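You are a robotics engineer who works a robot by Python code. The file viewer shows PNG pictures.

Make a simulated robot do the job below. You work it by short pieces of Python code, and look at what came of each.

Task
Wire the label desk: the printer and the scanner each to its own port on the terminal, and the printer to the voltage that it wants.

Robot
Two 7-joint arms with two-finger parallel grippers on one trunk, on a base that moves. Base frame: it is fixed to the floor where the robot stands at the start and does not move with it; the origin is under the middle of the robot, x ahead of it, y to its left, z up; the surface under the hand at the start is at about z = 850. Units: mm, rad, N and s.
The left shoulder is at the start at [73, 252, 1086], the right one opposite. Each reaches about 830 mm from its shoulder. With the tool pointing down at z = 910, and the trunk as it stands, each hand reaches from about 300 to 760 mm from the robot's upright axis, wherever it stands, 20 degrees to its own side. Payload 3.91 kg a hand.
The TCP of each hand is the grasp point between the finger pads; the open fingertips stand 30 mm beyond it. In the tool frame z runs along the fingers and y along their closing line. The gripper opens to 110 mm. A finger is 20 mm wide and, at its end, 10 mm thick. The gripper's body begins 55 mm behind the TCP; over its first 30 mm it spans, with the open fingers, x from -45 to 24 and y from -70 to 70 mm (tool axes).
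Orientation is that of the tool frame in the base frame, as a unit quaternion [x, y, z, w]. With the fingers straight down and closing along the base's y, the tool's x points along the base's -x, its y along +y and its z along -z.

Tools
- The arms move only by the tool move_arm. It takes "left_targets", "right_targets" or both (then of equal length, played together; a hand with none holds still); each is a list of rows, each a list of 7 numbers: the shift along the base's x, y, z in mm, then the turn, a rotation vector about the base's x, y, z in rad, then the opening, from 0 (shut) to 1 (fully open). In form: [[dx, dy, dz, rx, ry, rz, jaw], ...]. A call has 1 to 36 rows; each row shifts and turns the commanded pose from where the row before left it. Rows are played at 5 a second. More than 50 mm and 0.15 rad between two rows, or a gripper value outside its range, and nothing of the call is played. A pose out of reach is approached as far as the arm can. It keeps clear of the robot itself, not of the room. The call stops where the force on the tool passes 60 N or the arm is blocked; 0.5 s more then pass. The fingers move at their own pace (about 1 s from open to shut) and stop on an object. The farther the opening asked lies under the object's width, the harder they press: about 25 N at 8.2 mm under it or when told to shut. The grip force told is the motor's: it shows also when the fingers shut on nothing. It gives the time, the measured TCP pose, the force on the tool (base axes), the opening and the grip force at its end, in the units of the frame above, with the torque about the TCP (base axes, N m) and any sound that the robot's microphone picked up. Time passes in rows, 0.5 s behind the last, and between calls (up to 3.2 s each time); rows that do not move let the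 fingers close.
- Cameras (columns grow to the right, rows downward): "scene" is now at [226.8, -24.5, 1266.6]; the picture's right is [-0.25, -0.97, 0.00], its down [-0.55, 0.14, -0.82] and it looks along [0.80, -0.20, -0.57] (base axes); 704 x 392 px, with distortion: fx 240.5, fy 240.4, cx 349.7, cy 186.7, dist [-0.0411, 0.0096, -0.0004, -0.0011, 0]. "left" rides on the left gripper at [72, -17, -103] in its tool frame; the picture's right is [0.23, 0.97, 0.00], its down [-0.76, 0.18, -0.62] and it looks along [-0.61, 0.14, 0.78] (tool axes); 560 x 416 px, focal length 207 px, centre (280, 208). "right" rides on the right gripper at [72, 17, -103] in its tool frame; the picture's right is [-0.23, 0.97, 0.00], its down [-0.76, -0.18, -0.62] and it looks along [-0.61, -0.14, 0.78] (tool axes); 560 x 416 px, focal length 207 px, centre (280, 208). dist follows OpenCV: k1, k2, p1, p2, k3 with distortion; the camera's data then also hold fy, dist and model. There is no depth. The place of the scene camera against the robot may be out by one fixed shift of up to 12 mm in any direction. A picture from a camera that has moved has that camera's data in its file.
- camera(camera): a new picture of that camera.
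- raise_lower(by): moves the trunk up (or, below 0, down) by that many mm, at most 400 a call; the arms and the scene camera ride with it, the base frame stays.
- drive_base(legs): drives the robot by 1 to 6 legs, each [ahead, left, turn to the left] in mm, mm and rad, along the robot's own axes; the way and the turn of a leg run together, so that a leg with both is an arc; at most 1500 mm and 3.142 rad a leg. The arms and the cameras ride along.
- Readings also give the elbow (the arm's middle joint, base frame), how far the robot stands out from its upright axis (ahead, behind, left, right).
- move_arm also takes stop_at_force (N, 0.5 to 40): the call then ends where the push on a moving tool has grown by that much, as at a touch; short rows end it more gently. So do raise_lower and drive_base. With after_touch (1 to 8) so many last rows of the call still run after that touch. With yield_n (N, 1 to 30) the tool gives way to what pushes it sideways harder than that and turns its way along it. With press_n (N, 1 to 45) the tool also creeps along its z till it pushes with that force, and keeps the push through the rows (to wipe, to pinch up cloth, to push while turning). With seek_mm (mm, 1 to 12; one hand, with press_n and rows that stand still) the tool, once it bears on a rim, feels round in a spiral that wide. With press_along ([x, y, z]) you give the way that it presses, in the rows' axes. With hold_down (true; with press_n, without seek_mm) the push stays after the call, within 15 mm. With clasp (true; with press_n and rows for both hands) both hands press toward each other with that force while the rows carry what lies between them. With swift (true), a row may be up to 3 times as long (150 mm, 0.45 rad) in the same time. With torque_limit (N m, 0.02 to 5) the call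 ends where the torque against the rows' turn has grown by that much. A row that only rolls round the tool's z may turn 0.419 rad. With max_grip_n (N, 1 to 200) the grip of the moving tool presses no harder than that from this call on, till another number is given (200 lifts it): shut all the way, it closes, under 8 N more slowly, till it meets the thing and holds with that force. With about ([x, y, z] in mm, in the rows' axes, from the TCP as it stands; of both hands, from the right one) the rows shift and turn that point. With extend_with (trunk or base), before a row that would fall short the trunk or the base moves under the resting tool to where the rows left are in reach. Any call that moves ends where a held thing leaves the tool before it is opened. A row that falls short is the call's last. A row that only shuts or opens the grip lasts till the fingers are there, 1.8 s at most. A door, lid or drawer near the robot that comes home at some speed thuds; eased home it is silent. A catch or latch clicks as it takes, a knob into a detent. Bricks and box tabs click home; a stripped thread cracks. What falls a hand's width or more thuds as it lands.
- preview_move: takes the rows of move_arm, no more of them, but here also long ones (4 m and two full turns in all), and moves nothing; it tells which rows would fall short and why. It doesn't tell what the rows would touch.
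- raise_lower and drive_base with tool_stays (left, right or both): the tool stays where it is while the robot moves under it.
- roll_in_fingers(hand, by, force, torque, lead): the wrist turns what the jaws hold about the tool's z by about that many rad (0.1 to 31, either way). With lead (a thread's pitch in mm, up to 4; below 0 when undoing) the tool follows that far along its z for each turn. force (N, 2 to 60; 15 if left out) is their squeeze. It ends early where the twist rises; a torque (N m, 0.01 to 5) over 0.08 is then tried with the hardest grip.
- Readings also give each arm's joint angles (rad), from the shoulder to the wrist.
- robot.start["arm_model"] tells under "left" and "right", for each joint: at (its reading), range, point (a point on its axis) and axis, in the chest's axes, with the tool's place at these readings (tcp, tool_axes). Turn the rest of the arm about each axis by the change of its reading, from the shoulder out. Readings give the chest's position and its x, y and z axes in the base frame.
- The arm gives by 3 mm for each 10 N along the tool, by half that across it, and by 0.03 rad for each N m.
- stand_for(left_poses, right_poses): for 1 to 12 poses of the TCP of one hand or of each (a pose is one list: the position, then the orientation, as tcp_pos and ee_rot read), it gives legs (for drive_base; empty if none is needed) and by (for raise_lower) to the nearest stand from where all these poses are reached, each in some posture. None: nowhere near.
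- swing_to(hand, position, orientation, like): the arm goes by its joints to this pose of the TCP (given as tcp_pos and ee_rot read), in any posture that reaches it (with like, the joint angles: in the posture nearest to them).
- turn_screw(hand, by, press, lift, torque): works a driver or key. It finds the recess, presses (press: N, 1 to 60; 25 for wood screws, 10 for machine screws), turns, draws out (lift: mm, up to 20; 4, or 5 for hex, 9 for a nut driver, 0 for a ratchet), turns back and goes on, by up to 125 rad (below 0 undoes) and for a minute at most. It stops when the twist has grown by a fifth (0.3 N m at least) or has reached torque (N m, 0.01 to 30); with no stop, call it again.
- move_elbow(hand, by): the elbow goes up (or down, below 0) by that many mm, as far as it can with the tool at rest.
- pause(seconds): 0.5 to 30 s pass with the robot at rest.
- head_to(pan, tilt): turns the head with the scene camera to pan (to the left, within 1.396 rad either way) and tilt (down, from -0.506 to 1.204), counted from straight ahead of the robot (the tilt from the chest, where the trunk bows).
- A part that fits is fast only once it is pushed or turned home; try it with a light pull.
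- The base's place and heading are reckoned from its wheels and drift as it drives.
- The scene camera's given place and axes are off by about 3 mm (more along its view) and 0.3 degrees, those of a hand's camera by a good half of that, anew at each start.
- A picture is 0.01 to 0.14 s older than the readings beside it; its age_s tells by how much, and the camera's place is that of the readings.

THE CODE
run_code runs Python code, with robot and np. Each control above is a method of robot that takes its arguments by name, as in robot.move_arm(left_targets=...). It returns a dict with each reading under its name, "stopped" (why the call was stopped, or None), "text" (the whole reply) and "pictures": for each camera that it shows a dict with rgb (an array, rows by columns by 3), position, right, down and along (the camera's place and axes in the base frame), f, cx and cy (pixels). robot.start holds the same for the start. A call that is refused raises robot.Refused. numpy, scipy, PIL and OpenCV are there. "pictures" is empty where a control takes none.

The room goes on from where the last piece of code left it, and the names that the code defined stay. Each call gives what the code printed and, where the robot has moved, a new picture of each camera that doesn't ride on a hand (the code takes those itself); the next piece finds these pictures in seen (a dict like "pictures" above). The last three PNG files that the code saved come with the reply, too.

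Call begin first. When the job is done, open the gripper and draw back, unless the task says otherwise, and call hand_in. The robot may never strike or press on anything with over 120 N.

Request:
begin()

```text
The code runs in /workdir/runs/start0.
t: 0.0
left_tcp_pos: [428.4, 54.9, 1192.3]
left_ee_rot: [0.0, 1.0, 0.0, 0.0]
left_wrist_force: [-0.5, 0.0, 0.1]
left_wrist_torque: [0.02, -0.03, -0.02]
left_finger_gap: 109.9
left_gripper_force: 0.0
left_joint angles: [2.567, 0.293, -1.243, 1.534, 2.04, -2.011, 1.422]
left_elbow: [364.8, 323.2, 1242.7]
right_tcp_pos: [504.6, -137.2, 1224.9]
right_ee_rot: [0.0, 1.0, 0.0, 0.0]
right_wrist_force: [0.3, -0.4, 0.1]
right_wrist_torque: [-0.01, -0.01, -0.02]
right_finger_gap: 109.9
right_gripper_force: 0.0
right_joint angles: [2.726, 0.389, -1.511, 1.246, -1.084, 2.011, -2.157]
right_elbow: [333.4, -352.7, 1272.0]
trunk travel left (down, up): [-350.0, 164.0]
robot x, y, heading: [-0.0, -4.0, 0.002]
stands out: [556.0, 306.0, 393.0, 421.0]
chest position: [55.6, 1.1, 1095.9]
chest axes: [[0.8595, 0.0, -0.5112], [0.0, 1.0, 0.0], [0.5112, 0.0, 0.8595]]
head pan, tilt: [-0.251, 0.607]
at 0 s; pictures: scene
```

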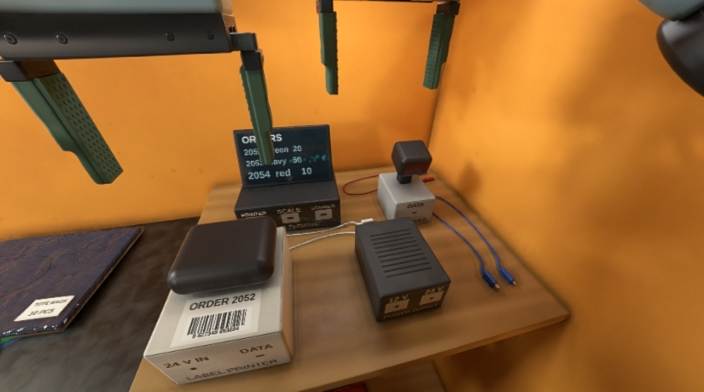

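```python
from PIL import Image
import cv2, os
print(os.getcwd())
print(robot.start.keys())
def save(p,name,scale=2):
    im=Image.fromarray(p['rgb']); im=im.resize((int(im.width*scale),int(im.height*scale)),Image.LANCZOS); im.save(name)
for c in ['scene','left','right']:
    r=robot.camera(camera=c)
    p=r['pictures'][c]
    print(c,{k:v for k,v in p.items() if k!='rgb'})
    save(p,c+'.png',2.5 if c=='scene' else 2)
print(r['text'])
print(robot.start['arm_model'])
```

```text
/workdir/runs/start0
dict_keys(['stopped', 'text', 't', 'left_tcp_pos', 'left_ee_rot', 'left_wrist_force', 'left_wrist_torque', 'left_finger_gap', 'left_gripper_force', 'left_joint angles', 'left_elbow', 'right_tcp_pos', 'right_ee_rot', 'right_wrist_force', 'right_wrist_torque', 'right_finger_gap', 'right_gripper_force', 'right_joint angles', 'right_elbow', 'trunk travel left (down, up)', 'robot x, y, heading', 'stands out', 'chest position', 'chest axes', 'head pan, tilt', 'pictures', 'arm_model'])
scene {'position': array([ 226.8,  -24.5, 1266.6]), 'right': array([-0.2494, -0.9684,  0.    ]), 'down': array([-0.5525,  0.1423, -0.8213]), 'along': array([ 0.7954, -0.2048, -0.5705]), 'f': 240.5, 'cx': 349.7, 'cy': 186.7, 'fy': 240.4, 'dist': array([-0.0411,  0.0096, -0.0004, -0.0011,  0.    ]), 'model': 'radial', 'age_s': 0.044}
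left {'position': array([ 355.8,   39.5, 1296.5]), 'right': array([-0.2273,  0.9738,  0.    ]), 'down': array([0.7618, 0.1779, 0.623 ]), 'along': array([ 0.6067,  0.1417, -0.7823]), 'f': 206.9, 'cx': 280.0, 'cy': 208.0, 'age_s': 0.026}
right {'position': array([ 432.2, -122.4, 1328.8]), 'right': array([ 2.271e-01,  9.739e-01, -8.000e-04]), 'down': array([ 0.7609, -0.1769,  0.6243]), 'along': array([ 0.6079, -0.1423, -0.7812]), 'f': 206.9, 'cx': 280.0, 'cy': 208.0, 'age_s': 0.023}
taken
{'left': {'at': [2.56668, 0.29287, -1.24285, 1.53467, 2.03977, -2.0101, 1.42332], 'range': [[-1.15192, 2.96706], [-0.40143, 2.56563], [-2.56563, 2.56563], [0.03491, 2.51327], [-2.86234, 2.86234], [-2.00713, 2.00713], [-3.00197, 3.00197]], 'point': [[20.0, 182.0, 0.0], [20.0, 252.0, 0.0], [72.0, 280.8, 80.2], [189.6, 320.9, 279.5], [195.2, 242.5, 345.8], [173.7, 55.5, 436.3], [201.9, 55.5, 389.0]], 'axis': [[0.0, -1.0, 0.0], [-0.8392, 0.0, 0.5438], [-0.5206, -0.2888, -0.8035], [0.8451, -0.3084, -0.4367], [0.1029, 0.8954, -0.4333], [-0.8499, -0.1472, -0.506], [-0.5115, -0.0003, 0.8593]], 'slides': [False, False, False, False, False, False, False], 'tcp': [270.9, 55.6, 273.0], 'tool_axes': [[-0.8593, -0.0002, -0.5115], [-0.0004, 1.0, 0.0002], [0.5115, 0.0003, -0.8593]]}, 'right': {'at': [2.72673, 0.39008, -1.51198, 1.24582, -1.08455, 2.00992, -2.15723], 'range': [[-1.15192, 2.96706], [-0.40143, 2.56563], [-2.56563, 2.56563], [0.03491, 2.51327], [-2.86234, 2.86234], [-2.00713, 2.00713], [-3.00197, 3.00197]], 'point': [[20.0, -182.0, 0.0], [20.0, -252.0, 0.0], [57.2, -290.0, 84.5], [147.1, -350.8, 292.8], [177.6, -296.4, 374.5], [222.2, -139.0, 504.4], [250.3, -139.0, 457.1]], 'axis': [[0.0, -1.0, 0.0], [0.9152, 0.0, -0.4031], [0.3728, -0.3802, 0.8464], [-0.9226, -0.0543, 0.382], [0.2131, 0.7536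, 0.6218], [-0.7155, 0.5538, -0.426], [0.5116, 0.0001, -0.8592]], 'slides': [False, False, False, False, False, False, False], 'tcp': [319.4, -138.9, 341.1], 'tool_axes': [[-0.8592, 0.0004, -0.5116], [0.0002, 1.0, 0.0003], [0.5116, 0.0001, -0.8592]]}}
at 0 s; pictures: scene.png, left.png, right.png
```

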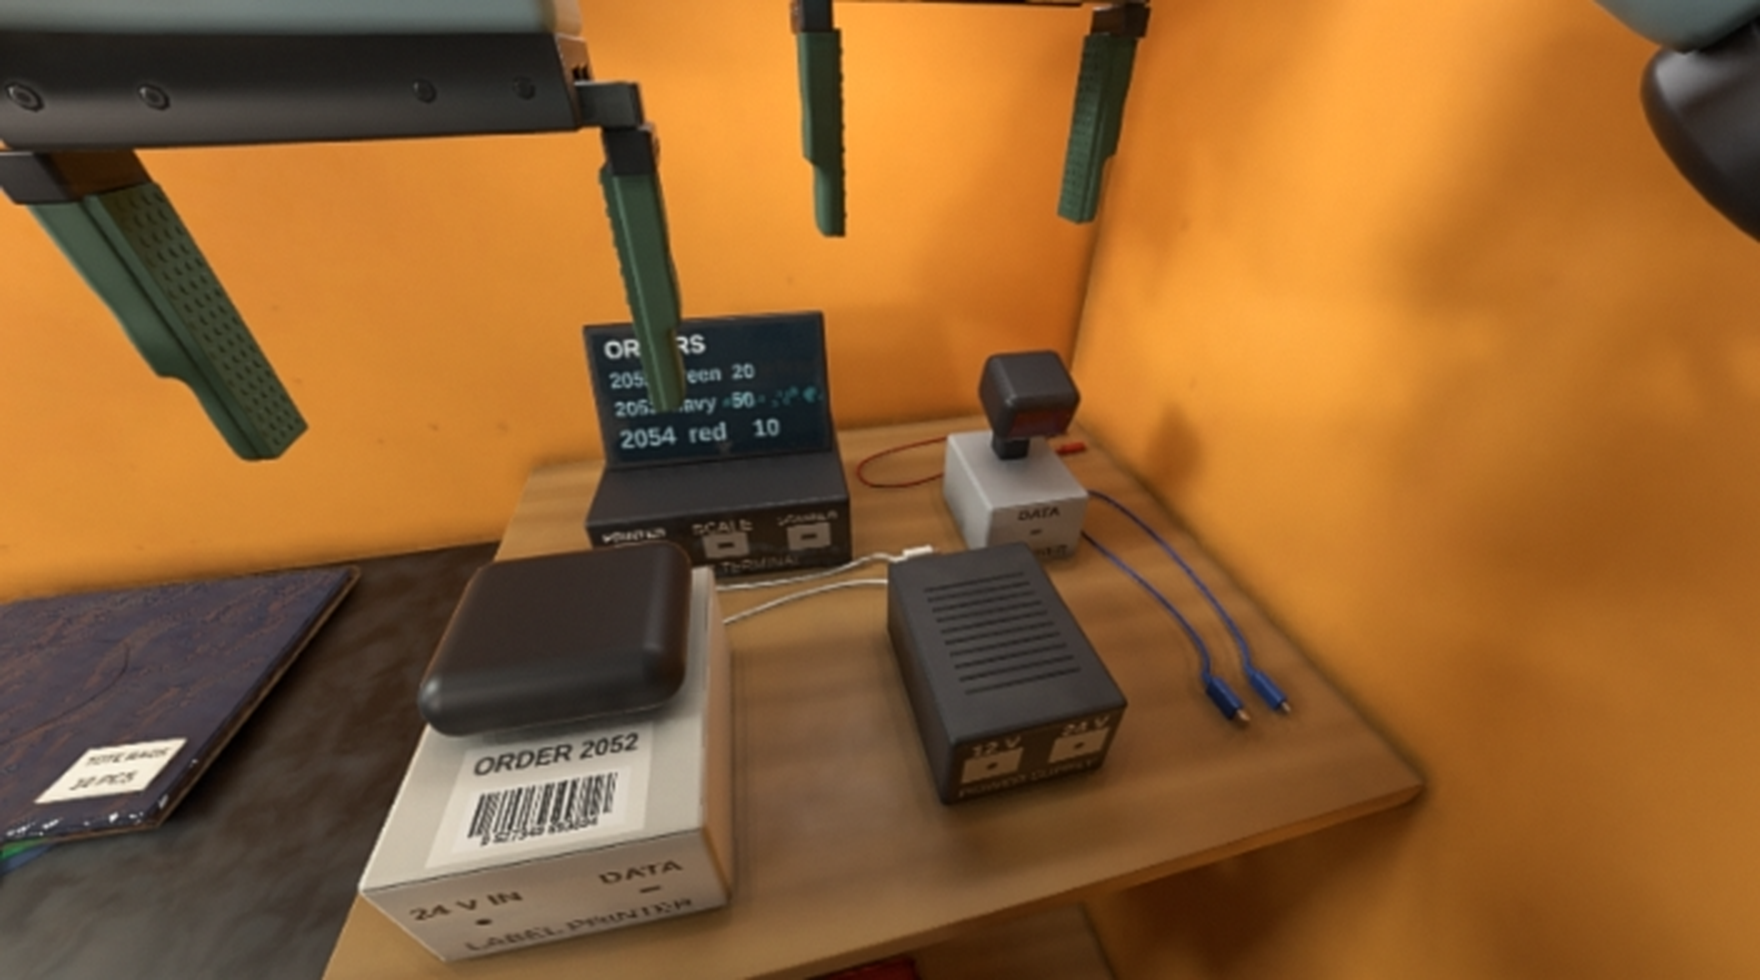

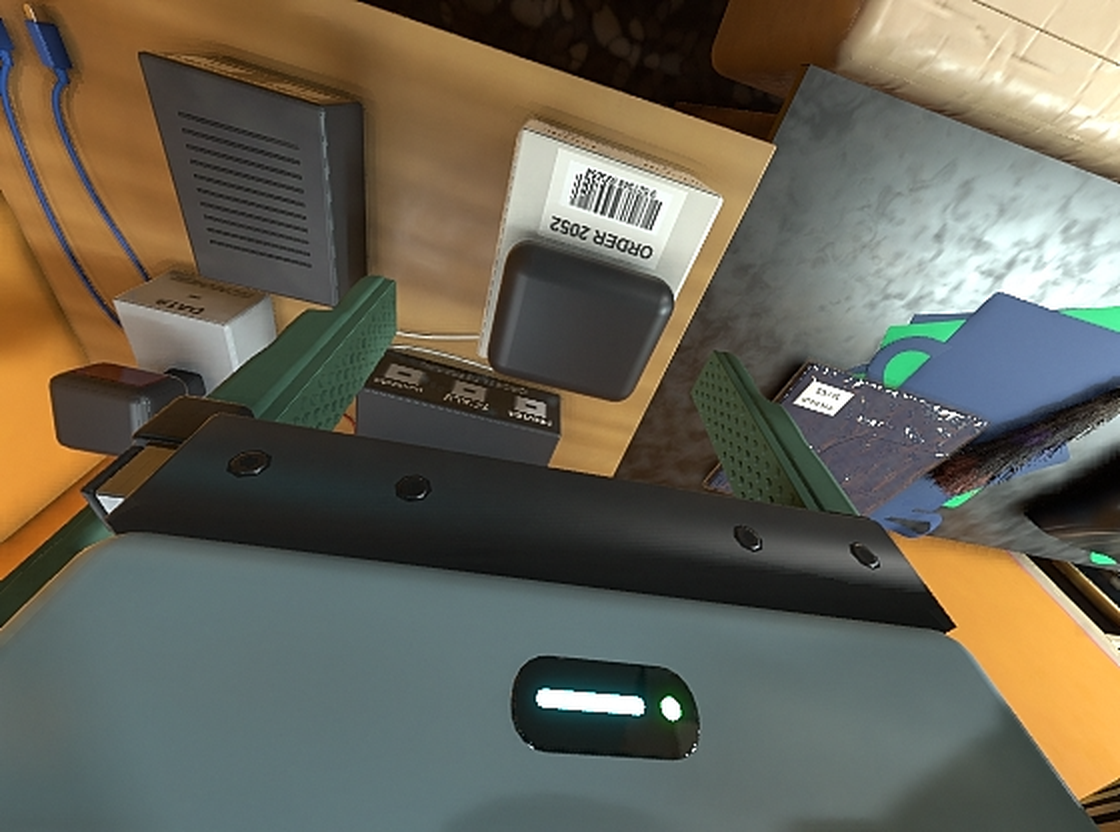

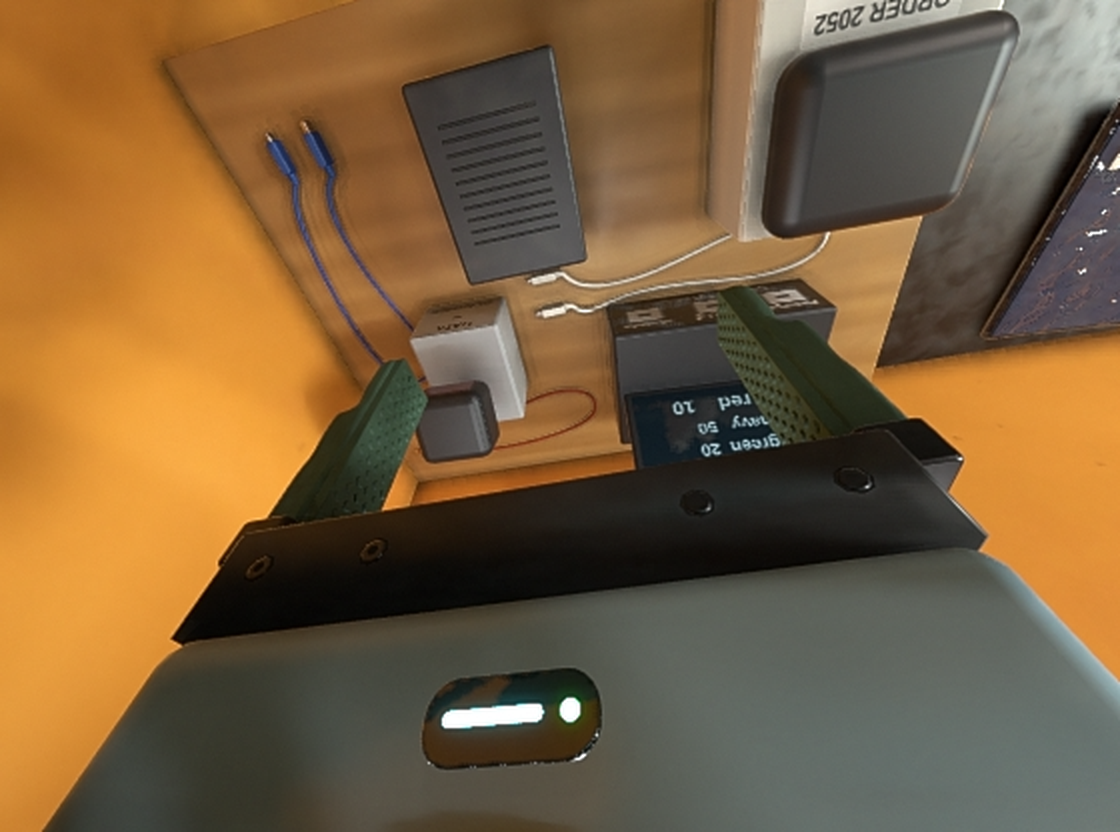

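```python
from scipy.spatial.transform import Rotation as Rot
np.set_printoptions(precision=1,suppress=True,linewidth=150)
def ray(p,u,v):
    if 'dist' in p and p.get('dist') is not None:
        K=np.array([[p['f'],0,p['cx']],[0,p.get('fy',p['f']),p['cy']],[0,0,1]])
        x,y=cv2.undistortPoints(np.array([[[u,v]]],float),K,np.array(p['dist'],float))[0,0]
    else:
        x,y=(u-p['cx'])/p['f'],(v-p['cy'])/p['f']
    d=x*np.array(p['right'])+y*np.array(p['down'])+np.array(p['along'])
    return np.array(p['position'],float),d/np.linalg.norm(d)
def onz(p,u,v,z):
    o,d=ray(p,u,v); return o+d*(z-o[2])/d[2]
def proj(p,X):
    X=np.atleast_2d(np.array(X,float))-p['position']
    c=np.stack([X@p['right'],X@p['down'],X@p['along']],1)
    x,y=c[:,0]/c[:,2],c[:,1]/c[:,2]
    if 'dist' in p:
        k1,k2,p1,p2,k3=p['dist']; r2=x*x+y*y; s=1+k1*r2+k2*r2*r2+k3*r2**3
        x,y=x*s+2*p1*x*y+p2*(r2+2*x*x), y*s+p1*(r2+2*y*y)+2*p2*x*y
    return np.squeeze(np.stack([p['f']*x+p['cx'],p.get('fy',p['f'])*y+p['cy']],1))
def tri(obs):
    A=np.zeros((3,3));b=np.zeros(3)
    for p,u,v in obs:
        o,d=ray(p,u,v);M=np.eye(3)-np.outer(d,d);A+=M;b+=M@o
    X=np.linalg.solve(A,b)
    return X,[np.round(proj(p,X)-[u,v],1).tolist() for p,u,v in obs]
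def cam(c): return robot.camera(camera=c)['pictures'][c]
S0,L0,R0=cam('scene'),cam('left'),cam('right')
def T(name,*o):
    print(name,*tri(o))
s=lambda u,v:(S0,u/2.5,v/2.5); l=lambda u,v:(L0,u/2,v/2); r_=lambda u,v:(R0,u/2,v/2)
T('desk front right',s(1422,786),r_(165,62))
T('PS top FR',s(1127,703),l(139,53),r_(403,87))
T('PS top FL',s(952,738),l(323,107),r_(551,46))
T('PS top BL',s(888,562),l(334,305),r_(586,261))
T('PS top BR',s(1022,543),l(199,274),r_(470,284))
T('printer top FL',s(360,888),l(722,196))
T('printer top FR',s(699,830),l(523,128))
T('blue1 tip',s(1245,720),l(28,7),r_(305,123))
T('blue2 tip',s(1288,709),r_(268,133))
T('scanner top FL',s(992,508),l(226,324),r_(497,322))
T('scanner top FR',s(1087,495),l(114,300),r_(412,338))
T('term top FL',s(586,524),l(560,433),r_(836,307))
T('term top FR',s(849,496),l(358,389),r_(615,335))
T('white tip',s(934,549),r_(535,315))
for n,uv in dict(red=(1085,447),deskBL=(530,466),deskBR=(1068,418),redloop=(858,470)).items():
    print(n,onz(S0,uv[0]/2.5,uv[1]/2.5,850))
```

```text
desk front right [ 334.3 -470.2  830.7] [[0.7, -0.0], [0.7, 0.2]]
PS top FR [ 404.7 -239.4  925.6] [[0.9, -0.2], [1.8, 1.8], [-0.3, -1.0]]
PS top FL [ 408.  -122.1  928.4] [[1.8, 0.7], [0.5, 2.3], [1.1, -1.3]]
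PS top BL [ 561.9 -126.6  931.2] [[2.2, -0.1], [1.6, 2.0], [0.6, -1.4]]
PS top BR [ 559.4 -242.3  928.2] [[1.9, -0.4], [2.0, 1.7], [0.5, -1.1]]
printer top FL [388.5 171.  960.8] [[2.9, -1.5], [1.9, -0.5]]
printer top FR [381.8  22.4 954.3] [[1.9, -1.6], [1.9, -0.6]]
blue1 tip [ 403.2 -359.7  859.2] [[1.0, -0.5], [3.0, 2.2], [-0.7, -1.1]]
blue2 tip [ 403.7 -400.7  854.3] [[0.1, -0.0], [0.1, 0.0]]
scanner top FL [ 602.1 -229.4  934. ] [[0.3, 0.1], [0.5, 0.9], [-0.2, -0.6]]
scanner top FR [ 599.9 -323.6  932.6] [[0.6, -0.2], [1.0, 0.8], [-0.1, -0.6]]
term top FL [665.7 112.7 932.8] [[2.2, 0.9], [0.4, 1.2], [1.8, -0.5]]
term top FR [ 645.6 -110.9  937.8] [[0.8, 0.1], [0.0, -0.5], [1.1, 0.5]]
white tip [ 639.9 -197.4  858.5] [[2.0, 0.2], [2.0, 0.3]]
red [ 783.1 -447.   850. ]
deskBL [914.6 235.6 850. ]
deskBR [ 855.2 -463.1  850. ]
redloop [ 805.9 -153.4  850. ]
at 0 s; pictures: none, as the robot has not moved
```

```python
ST={}
def upd(r):
    for k,v in r.items():
        if k not in('pictures','text'): ST[k]=v
    return r
upd(robot.start)
JAW={'left':1.0,'right':1.0}
def pose(h): return np.array(ST[h+'_tcp_pos'],float),Rot.from_quat(ST[h+'_ee_rot'])
DOWN=Rot.from_quat([0,1,0,0])
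def ori(yaw=0,pitch=0,roll=0):
    # yaw about base z (deg); pitch>0 : fingers point forward (+x before yaw); roll about forward axis
    return Rot.from_euler('z',yaw,degrees=True)*Rot.from_euler('x',roll,degrees=True)*Rot.from_euler('y',-pitch,degrees=True)*DOWN
def rows_to(h,P,R=None,jaw=None,step=40,astep=0.12,frm=None):
    p0,R0_=pose(h) if frm is None else frm
    if R is None: R=R0_
    d=np.array(P,float)-p0; rv=(R*R0_.inv()).as_rotvec()
    n=max(1,int(np.ceil(max(np.linalg.norm(d)/step,np.linalg.norm(rv)/astep))))
    j=JAW[h] if jaw is None else jaw
    return [list(map(float,[*(d/n),*(rv/n),j])) for _ in range(n)]
def rep(h):
    p,R=pose(h)
    print(h,'p',p,'z',np.round(R.apply([0,0,1]),3).tolist(),'y',np.round(R.apply([0,1,0]),3).tolist(),'F',ST[h+'_wrist_force'],'T',ST[h+'_wrist_torque'],'gap',ST[h+'_finger_gap'],'gf',ST[h+'_gripper_force'],'stop',ST.get('stopped'))
def mv(h,rows,quiet=False,**kw):
    r=None
    for i in range(0,len(rows),36):
        r=upd(robot.move_arm(**{h+'_targets':rows[i:i+36]},**kw))
        JAW[h]=rows[i:i+36][-1][6]
        if r['stopped']: break
    if not quiet: rep(h)
    for ln in r['text'].split('\n'):
        if any(w in ln.lower() for w in('sound','click','thud','short','heard','sank','touch')): print('   >>',ln)
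    return r
def go(h,P,R=None,jaw=None,step=40,astep=0.12,**kw):
    return mv(h,rows_to(h,P,R,jaw,step,astep),**kw)
def pv(h,P,R=None):
    r=robot.preview_move(**{h+'_targets':rows_to(h,P,R)[:36]}); print(r['text']); return r
def savef(p,name,scale=2):
    im=Image.fromarray(p['rgb'][::-1,::-1].copy()); im=im.resize((int(im.width*scale),int(im.height*scale)),Image.LANCZOS); im.save(name)
pv('right',[680,-280,1150],ori(0,-15))
pv('left',[640,60,1130],ori(0,-15))
```

```text
right hand would fall short: row 4, 5, 6 (row 4: joint 3, 6, 7 at its end (1 is at the shoulder); short by 5.0 mm and 0.0 rad; no clear posture reaches the last pose from here; it does with the base 200.0 mm ahead and 0.0 to the left; with extend_with the robot looks for a place from which the rows are in reach)
left hand would fall short: row 5, 6 (row 5: joint 6 at its end (1 is at the shoulder); short by 9.0 mm and 0.017 rad; no clear posture reaches the last pose from here; it does with the base 100.0 mm ahead and 0.0 to the left; it does with the tool turned by [0.0, -0.524, 0.0] rad about the base axes; with extend_with the robot looks for a place from which the rows are in reach)
at 0 s; pictures: scene
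```

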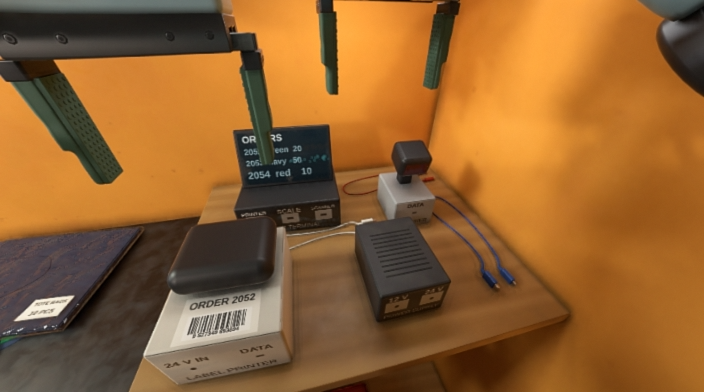

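```python
ims=[]
for pan,tilt in [(-1.2,0.6),(0,1.2),(1.1,0.6)]:
    r=upd(robot.head_to(pan=pan,tilt=tilt))
    p=cam('scene'); ims.append(p)
    print(p['position'],p['along'])
for i,p in enumerate(ims): save(p,f'h{i}.png',1.6)
H=ims
r=upd(robot.head_to(pan=-0.2,tilt=0.7))
```

```text
[ 167.5  -91.7 1267.3] [ 0.3 -0.8 -0.6]
[ 196.4  -58.4 1245.4] [ 0.5 -0.5 -0.7]
[ 176.3   87.6 1267.1] [ 0.4  0.7 -0.6]
at 7 s; pictures: scene, h0.png, h1.png, h2.png
```

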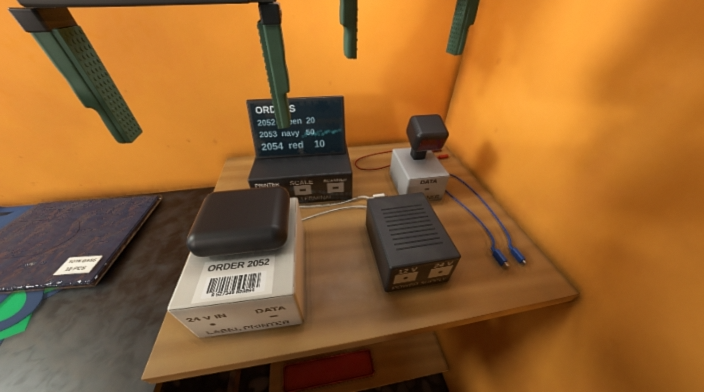

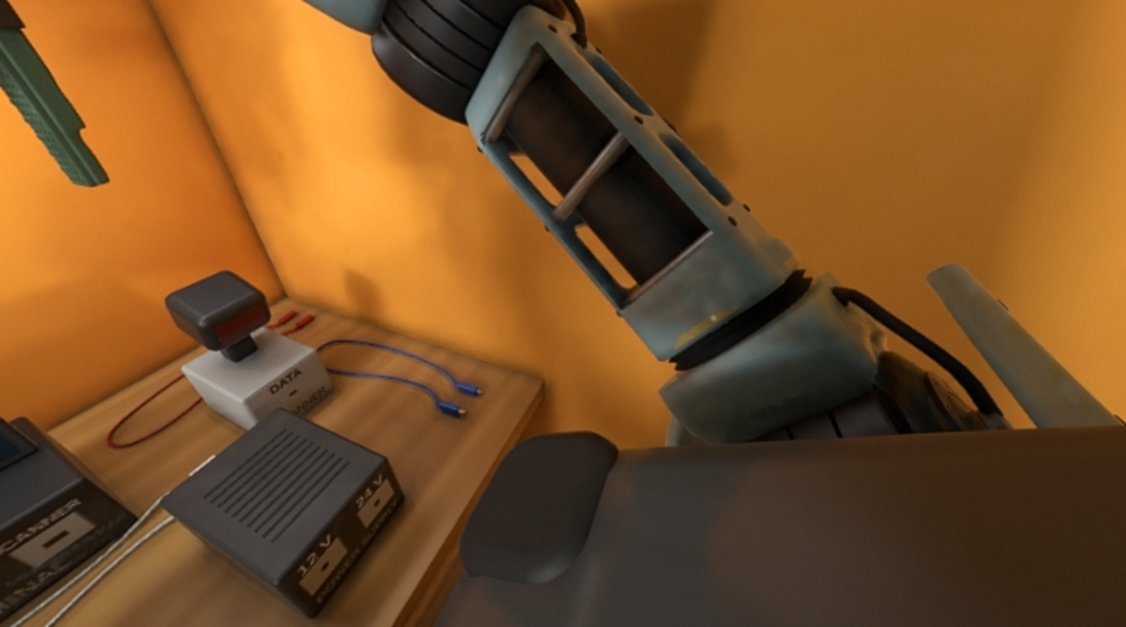

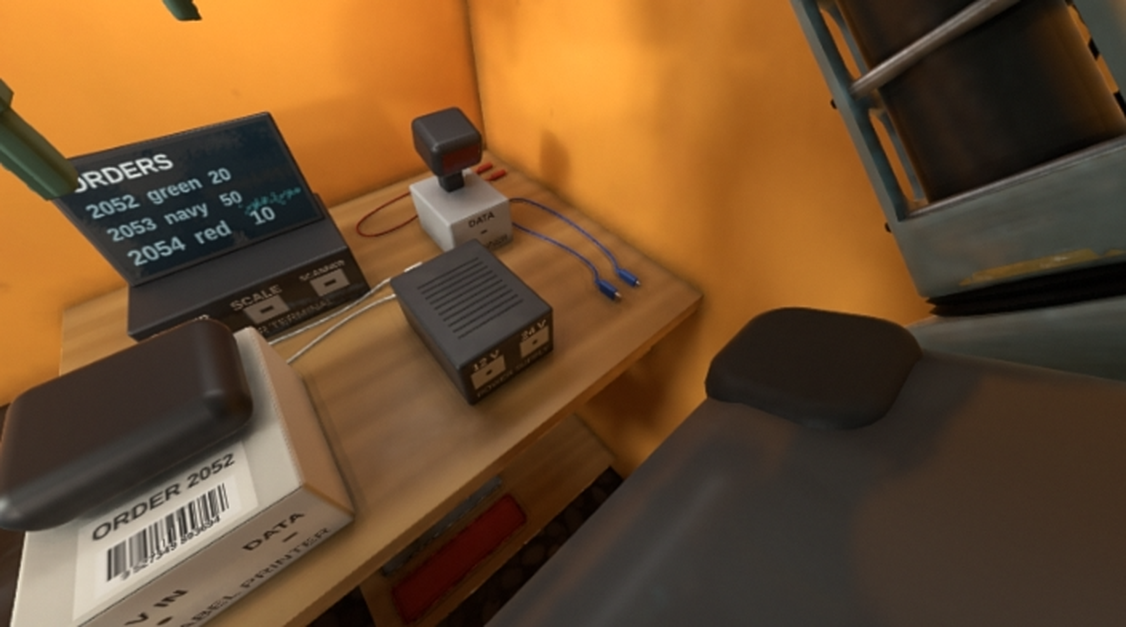

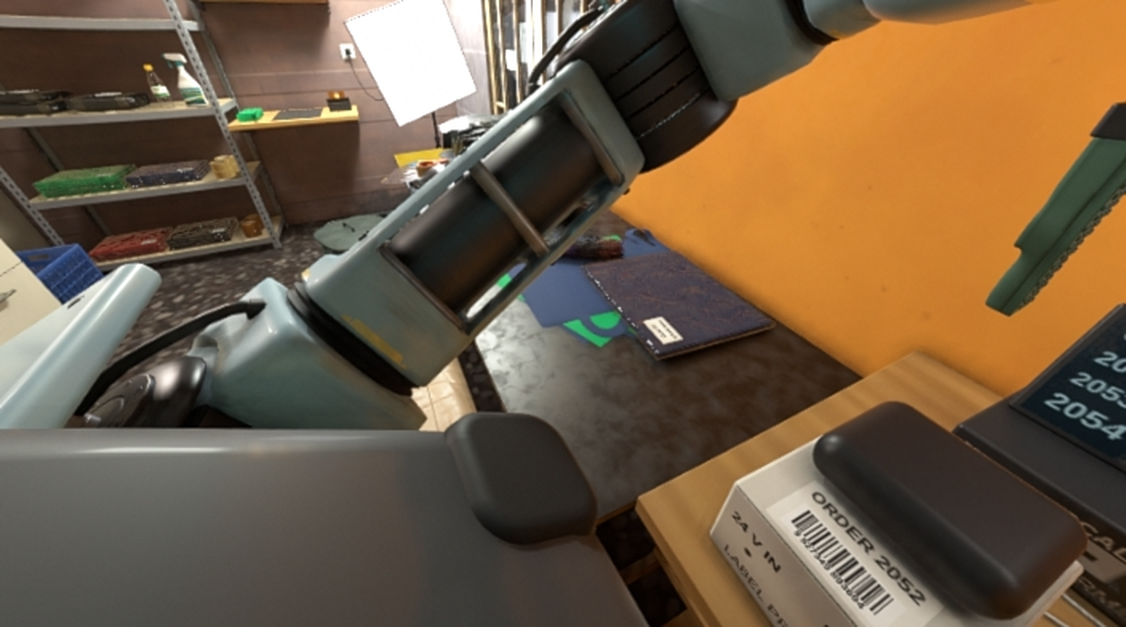

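```python
AM=robot.start['arm_model']
from scipy.optimize import least_squares
def fk(h,q,chest=None):
    m=AM[h]; Rm=np.eye(3); t=np.zeros(3); pts=[]
    for i in range(7):
        a=np.array(m['axis'][i],float); a/=np.linalg.norm(a); p=np.array(m['point'][i],float)
        pts.append(Rm@p+t)
        Ri=Rot.from_rotvec(a*(q[i]-m['at'][i])).as_matrix()
        t=t+Rm@(p-Ri@p); Rm=Rm@Ri
    tcp=Rm@np.array(m['tcp'])+t; Rt=Rm@np.array(m['tool_axes']).T
    cp,ca=chest if chest is not None else (np.array(ST['chest position']),np.array(ST['chest axes']))
    C=np.array(ca).T
    return C@tcp+cp,Rot.from_matrix(C@Rt),np.array(pts)@C.T+cp
for h in('left','right'):
    p,R,pts=fk(h,ST[h+'_joint angles']); print(p,R.as_quat(),'\n',pts,ST[h+'_elbow'])
def ik_all(h,P,R,chest=None,n=24,seed=0):
    rg=np.array(AM[h]['range']); rng=np.random.default_rng(seed); out=[]
    def res(q):
        p,Rr,_=fk(h,q,chest); return np.r_[(p-P),300*(Rr*R.inv()).as_rotvec()]
    for k in range(n):
        q0=rg[:,0]+(rg[:,1]-rg[:,0])*rng.uniform(.1,.9,7)
        s_=least_squares(res,q0,bounds=(rg[:,0],rg[:,1]),max_nfev=40)
        if s_.cost<0.5:
            q=s_.x; out.append((min(np.minimum(q-rg[:,0],rg[:,1]-q)),q,fk(h,q,chest)[2][3]))
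    out.sort(key=lambda a:-a[0]); return out
import time;t0=time.time()
for o in ik_all('right',np.array([650,-280,1130]),ori(0,10),n=10): print(round(o[0],2),np.round(o[1],2).tolist(),o[2])
print(time.time()-t0)
print(ST)
pv('right',[640,-280,1150],ori(0,10))
pv('left',[620,60,1130],ori(0,5))
```

```text
[ 428.1   56.9 1192.2] [-0.  1.  0.  0.] 
 [[  72.8  183.1 1085.7]
 [  72.8  253.1 1085.7]
 [ 158.5  281.9 1128.1]
 [ 361.4  322.  1239.3]
 [ 400.1  243.7 1293.4]
 [ 428.1   56.7 1382.3]
 [ 428.1   56.8 1327.2]] [364.8, 323.2, 1242.7]
[ 504.2 -137.3 1225.6] [-0.  1. -0. -0.] 
 [[  72.8 -180.9 1085.7]
 [  72.8 -250.9 1085.7]
 [ 148.  -288.8 1139.3]
 [ 331.9 -349.4 1272.3]
 [ 399.8 -294.9 1326.9]
 [ 504.4 -137.3 1415.7]
 [ 504.3 -137.3 1360.7]] [333.4, -352.7, 1272.0]
0.31 [2.59, 0.52, -1.75, 0.99, -1.33, 1.7, -2.68] [ 344.5 -389.5 1222.1]
0.24 [2.51, 0.52, -1.58, 0.99, -1.46, 1.77, -2.67] [ 351.5 -391.  1205.4]
0.08 [2.81, -0.32, 2.28, 0.99, -2.28, -1.47, -0.44] [ 331.7 -168.5 1280.1]
1.6750953197479248
{'stopped': None, 't': 7.2, 'left_tcp_pos': [428.4, 54.9, 1192.3], 'left_ee_rot': [0.0, 1.0, 0.0, 0.0], 'left_wrist_force': [-0.5, 0.0, -0.4], 'left_wrist_torque': [-0.01, -0.02, 0.03], 'left_finger_gap': 109.9, 'left_gripper_force': 0.1, 'left_joint angles': [2.567, 0.293, -1.243, 1.534, 2.04, -2.011, 1.424], 'left_elbow': [364.8, 323.2, 1242.7], 'right_tcp_pos': [504.6, -137.2, 1224.9], 'right_ee_rot': [0.0, 1.0, 0.0, 0.0], 'right_wrist_force': [0.1, 0.0, 0.3], 'right_wrist_torque': [0.0, -0.02, 0.02], 'right_finger_gap': 109.9, 'right_gripper_force': 0.0, 'right_joint angles': [2.726, 0.389, -1.511, 1.246, -1.084, 2.011, -2.157], 'right_elbow': [333.4, -352.7, 1272.0], 'trunk travel left (down, up)': [-350.0, 164.0], 'robot x, y, heading': [-0.0, -4.0, 0.002], 'stands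 out': [556.0, 306.0, 393.0, 421.0], 'chest position': [55.6, 1.1, 1095.9], 'chest axes': [[0.8595, 0.0, -0.5112], [0.0, 1.0, 0.0], [0.5112, 0.0, 0.8595]], 'head pan, tilt': [-0.199, 0.698], 'arm_model': {'left': {'at': [2.56668, 0.29287, -1.24285, 1.53467, 2.03977, -2.0101, 1.42332], 'range': [[-1.15192, 2.96706], [-0.40143, 2.56563], [-2.56563, 2.56563], [0.03491, 2.51327], [-2.86234, 2.86234], [-2.00713, 2.00713], [-3.00197, 3.00197]], 'point': [[20.0, 182.0, 0.0], [20.0, 252.0, 0.0], [72.0, 280.8, 80.2], [189.6, 320.9, 279.5], [195.2, 242.5, 345.8], [173.7, 55.5, 436.3], [201.9, 55.5, 389.0]], 'axis': [[0.0, -1.0, 0.0], [-0.8392, 0.0, 0.5438], [-0.5206, -0.2888, -0.8035], [0.8451, -0.3084, -0.4367], [0.1029, 0.8954, -0.4333], [-0.8499, -0.1472, -0.506], [-0.5115, -0.0003, 0.8593]], 'slides': [False, False, False, False, False, False, False], 'tcp': [270.9, 55.6, 273.0], 'tool_axes': [[-0.8593, -0.0002, -0.5115], [-0.0004, 1.0, 0.0002], [0.5115, 0.0003, -0.8593]]}, 'right': {'at': [2.72673, 0.39008, -1.51198, 1.24582, -1.08455, 2.00992, -2.15723], 'range': [[-1.15192, 2.96706], [-0.40143, 2.56563], [-2.56563, 2.56563], [0.03491, 2.51327], [-2.86234, 2.86234], [-2.00713, 2.00713], [-3.00197, 3.00197]], 'point': [[20.0, -182.0, 0.0], [20.0, -252.0, 0.0], [57.2, -290.0, 84.5], [147.1, -350.8, 292.8], [177.6, -296.4, 374.5], [222.2, -139.0, 504.4], [250.3, -139.0, 457.1]], 'axis': [[0.0, -1.0, 0.0], [0.9152, 0.0, -0.4031], [0.3728, -0.3802, 0.8464], [-0.9226, -0.0543, 0.382], [0.2131, 0.7536, 0.6218], [-0.7155, 0.5538, -0.426], [0.5116, 0.0001, -0.8592]], 'slides': [False, False, False, False, False, False, False], 'tcp': [319.4, -138.9, 341.1], 'tool_axes': [[-0.8592, 0.0004, -0.5116], [0.0002, 1.0, 0.0003], [0.5116, 0.0001, -0.8592]]}}, 'cut short': 'leg 1'}
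every row is in reach
every row is in reach
at 7 s; pictures: scene
```

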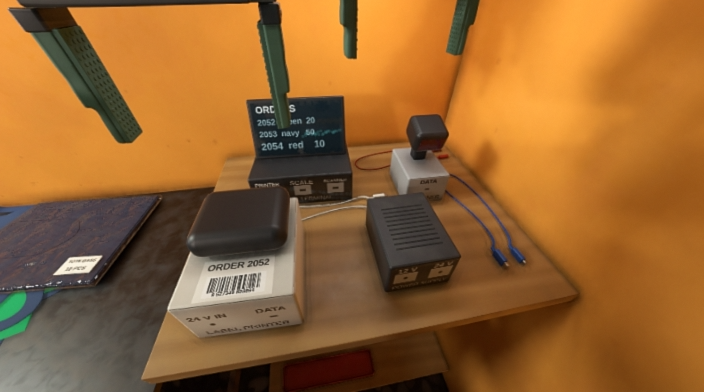

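```python
go('left',[620,60,1150],ori(0,5))
L1=cam('left'); savef(L1,'a.png',2.5)
print(ST['left_elbow'],ST['left_joint angles'],ST['stands out'],ST['chest position'])
```

```text
left p [ 616.    60.2 1150.9] z [0.086, 0.0, -0.996] y [0.0, 1.0, 0.0] F [-0.2, 0.7, 0.4] T [0.02, -0.04, -0.03] gap 109.9 gf 0.0 stop None
[374.6, 236.8, 1221.9] [2.529, 0.049, -1.491, 0.764, 1.742, -1.876, 0.756] [658.0, 306.0, 314.0, 421.0] [56.1, 0.5, 1095.8]
at 9 s; pictures: scene, a.png
```

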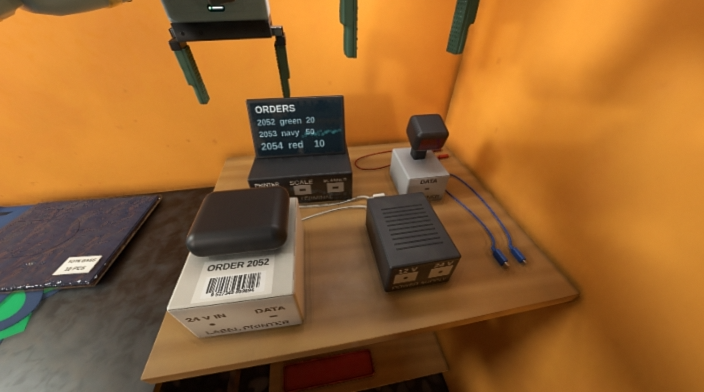

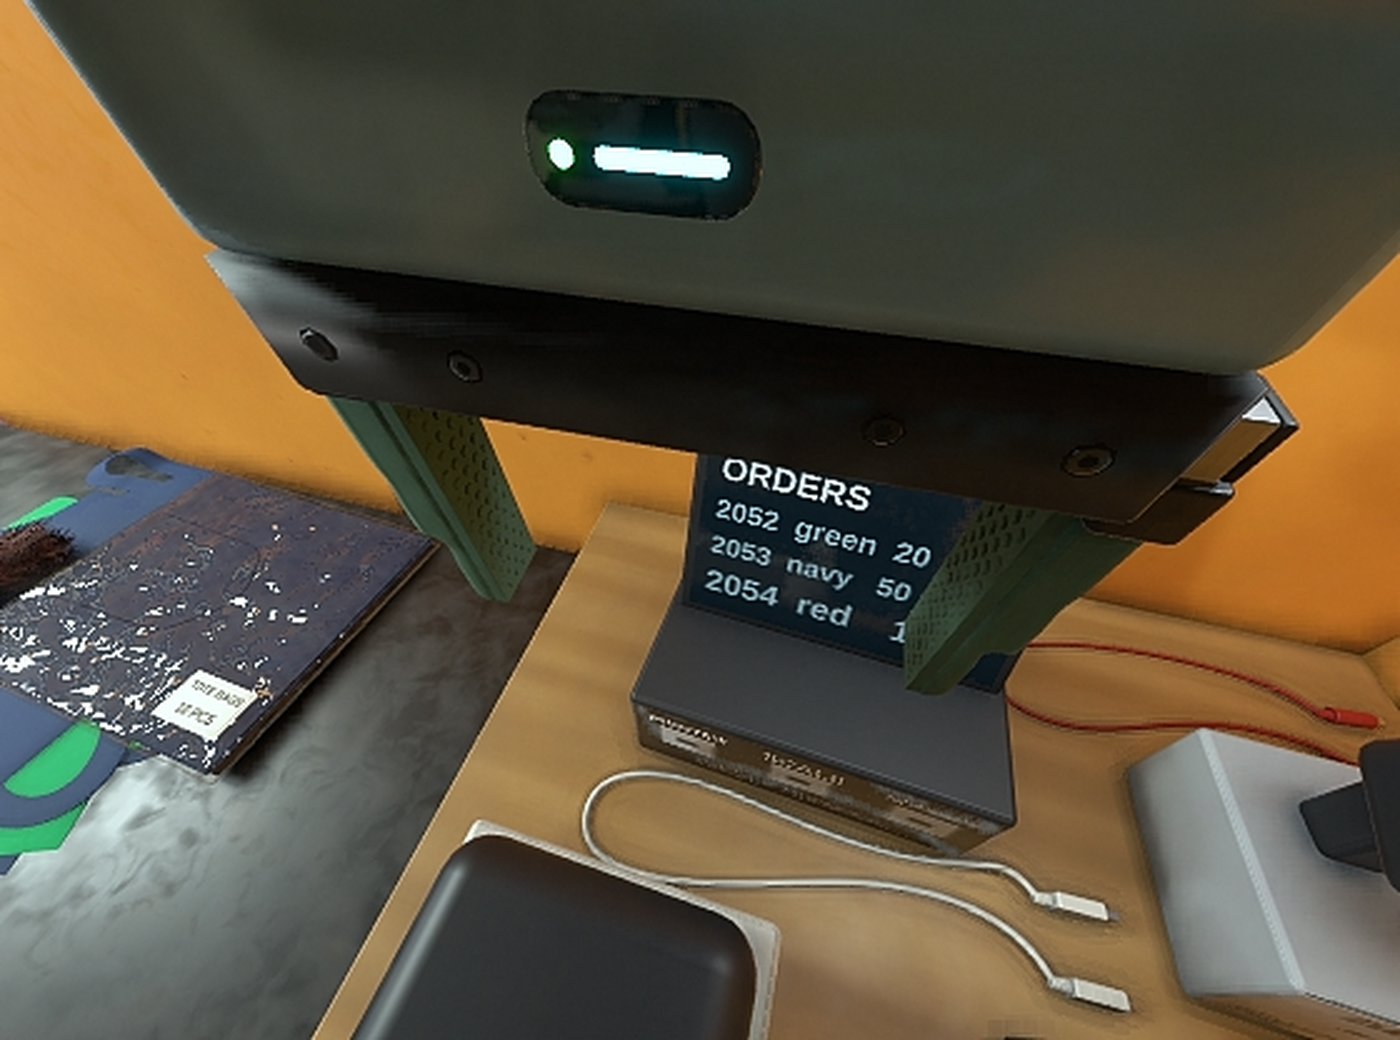

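```python
upd(robot.pause(seconds=0.5)); rep('left')
pv('left',[300,400,1130],ori(60,-30))
pv('left',[330,330,1100],ori(0,-35))
```

```text
left p [ 615.9   60.  1150.7] z [0.086, 0.0, -0.996] y [0.0, 1.0, 0.0] F [-0.2, 0.0, -0.2] T [0.01, 0.01, -0.01] gap 109.9 gf 0.1 stop None
left hand would fall short: row 12 (row 12: joint 1, 6 at its end (1 is at the shoulder); short by 20.0 mm and 0.052 rad; another posture of the arm reaches the last pose; with extend_with the robot looks for a place from which the rows are in reach)
left hand would fall short: row 10 (row 10: joint 1, 6 at its end (1 is at the shoulder); short by 20.0 mm and 0.035 rad; another posture of the arm reaches the last pose; with extend_with the robot looks for a place from which the rows are in reach)
at 9 s; pictures: scene
```

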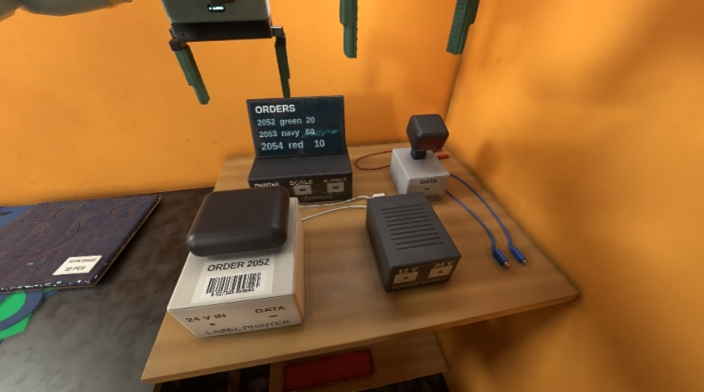

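```python
go('left',[480,330,1130],ori(0,0))
pv('left',[380,340,1020],ori(0,-30))
go('left',[380,340,1020],ori(0,-30))
L2=cam('left'); savef(L2,'a.png',2.5)
print(ST['left_elbow'],ST['left_joint angles'],ST['stands out'],ST['chest position'],ST['robot x, y, heading'])
```

```text
left p [ 484.1  330.7 1130.6] z [0.002, 0.002, -1.0] y [-0.0, 1.0, 0.002] F [-0.2, -0.2, 0.3] T [-0.05, 0.01, -0.01] gap 109.9 gf 0.1 stop None
every row is in reach
left p [ 380.   338.4 1019.4] z [-0.504, -0.006, -0.864] y [-0.002, 1.0, -0.006] F [0.4, -0.7, -0.4] T [0.01, -0.02, 0.0] gap 109.9 gf 0.0 stop None
[241.5, 534.7, 1148.7] [2.492, 1.1, -1.759, 1.894, 2.194, -2.018, 0.897] [556.0, 306.0, 607.0, 421.0] [55.9, 0.2, 1096.7] [-0.0, -4.0, 0.002]
at 13 s; pictures: scene, a.png
```

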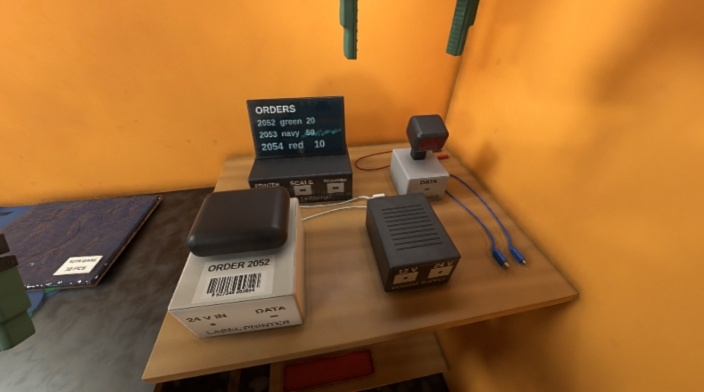

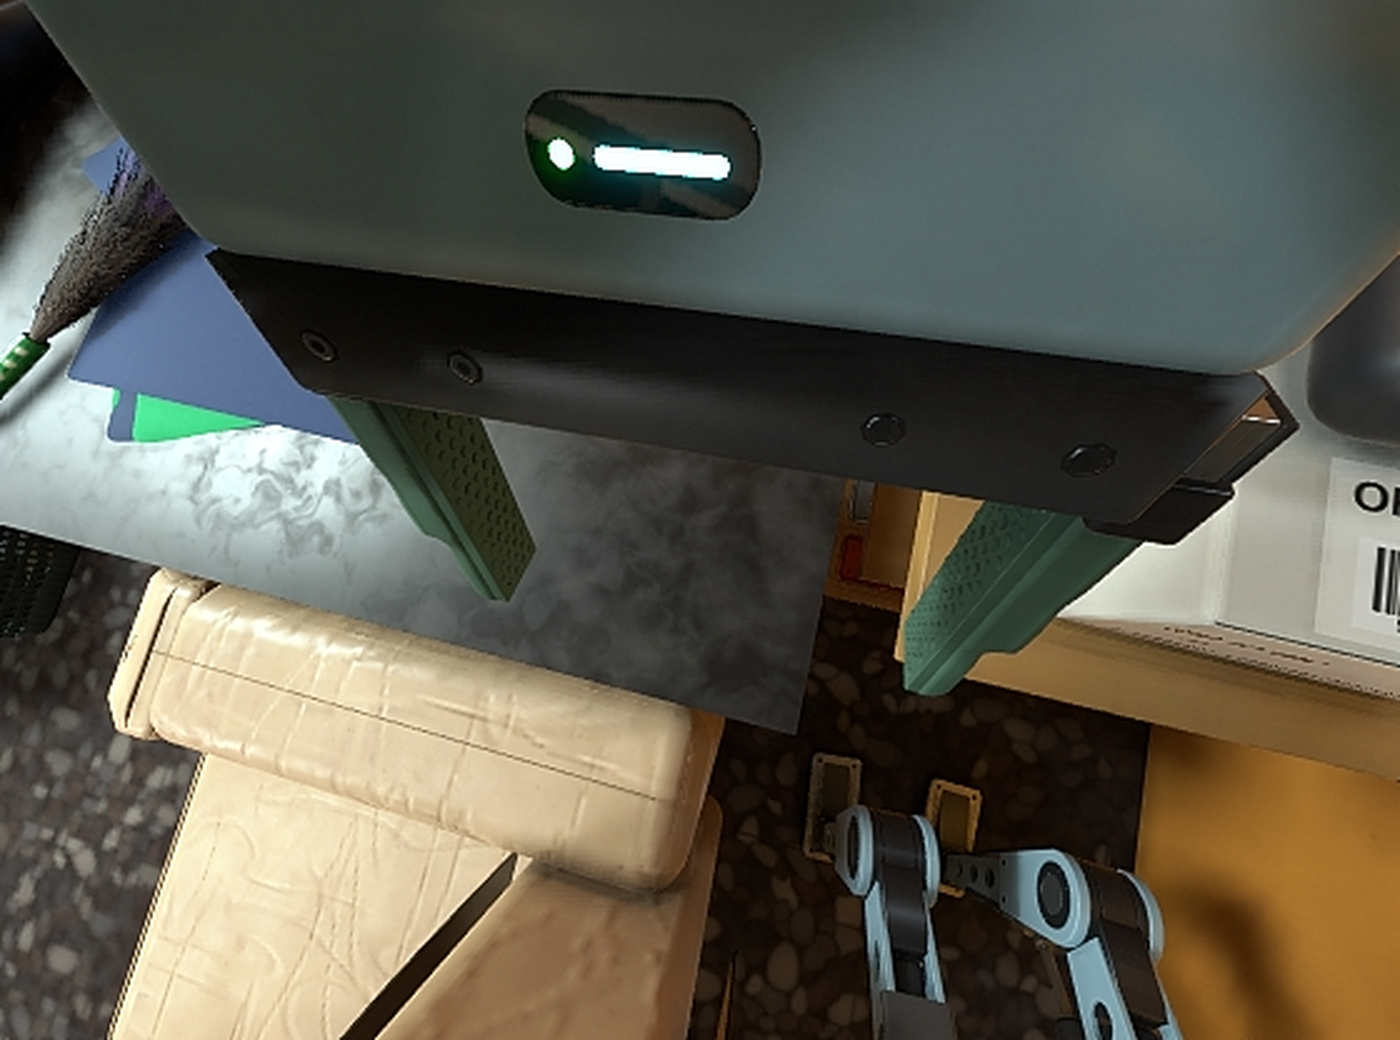

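```python
def F(p,u,v,s=2.5): return (p,559-((u+.5)/s-.5),415-((v+.5)/s-.5))
for n,uv in dict(chair=(720,810),chair2=(690,1030),chairarm=(690,715),footL=(835,760),footLo=(808,850),footR=(955,785),wall=(1148,735),wall2=(1138,870),table=(797,733),deskc=(897,660),knee=(850,850)).items():
    print(n,[onz(*F(L2,*uv),z) for z in(0,400,600,750,850)])
T('table corner',F(L2,797,733),l(807,66))
T('desk corner',F(L2,897,660),l(775,146))
T('chairarm',F(L2,690,715),l(850,50))
go('left',[380,440,1020],ori(0,-30))
L3=cam('left'); savef(L3,'a.png',2.5)
```

```text
chair [array([-65.8, 320.3,   0. ]), array([ 86.3, 321.7, 400. ]), array([162.3, 322.4, 600. ]), array([219.3, 322.9, 750. ]), array([257.3, 323.2, 850. ])]
chair2 [array([-471.9,  301.5,    0. ]), array([-178. ,  309.4,  400. ]), array([-31. , 313.4, 600. ]), array([ 79.2, 316.4, 750. ]), array([152.7, 318.4, 850. ])]
chairarm [array([103.8, 418.4,   0. ]), array([196.6, 385.5, 400. ]), array([243., 369., 600.]), array([277.8, 356.7, 750. ]), array([301. , 348.5, 850. ])]
footL [array([ 83.2, 109.5,   0. ]), array([183.2, 184.5, 400. ]), array([233.2, 222. , 600. ]), array([270.7, 250.1, 750. ]), array([295.7, 268.9, 850. ])]
footLo [array([-97.2, 134.4,   0. ]), array([ 65.9, 200.7, 400. ]), array([147.4, 233.8, 600. ]), array([208.5, 258.7, 750. ]), array([249.3, 275.3, 850. ])]
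footR [array([  90. , -124.9,    0. ]), array([187.6,  32. , 400. ]), array([236.4, 110.5, 600. ]), array([273.1, 169.3, 750. ]), array([297.5, 208.5, 850. ])]
wall [array([ 263.5, -461.9,    0. ]), array([ 300.5, -187.2,  400. ]), array([319.1, -49.9, 600. ]), array([332.9,  53. , 750. ]), array([342.2, 121.7, 850. ])]
wall2 [array([  17.4, -462.9,    0. ]), array([ 140.4, -187.9,  400. ]), array([201.9, -50.4, 600. ]), array([248. ,  52.7, 750. ]), array([278.8, 121.4, 850. ])]
table [array([117.9, 192.9,   0. ]), array([205.8, 238.8, 400. ]), array([249.7, 261.7, 600. ]), array([282.7, 278.9, 750. ]), array([304.7, 290.4, 850. ])]
deskc [array([305.5,  17.4,   0. ]), array([327.9, 124.6, 400. ]), array([339. , 178.2, 600. ]), array([347.4, 218.4, 750. ]), array([353. , 245.2, 850. ])]
knee [array([-77.1,  54.5,   0. ]), array([ 78.9, 148.7, 400. ]), array([156.9, 195.8, 600. ]), array([215.4, 231.2, 750. ]), array([254.4, 254.7, 850. ])]
table corner [283.  278.8 749.5] [[-0.1, 0.2], [0.1, -0.2]]
desk corner [352.6 242.9 841.6] [[-0.0, -0.0], [-0.0, 0.0]]
chairarm [248.5 366.3 641. ] [[0.6, -1.7], [-1.5, 2.1]]
left p [ 379.8  439.6 1018.3] z [-0.495, 0.0, -0.869] y [0.0, 1.0, 0.0] F [0.2, 0.2, 0.0] T [-0.02, -0.02, -0.02] gap 109.9 gf 0.2 stop None
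at 14 s; pictures: scene, a.png
```

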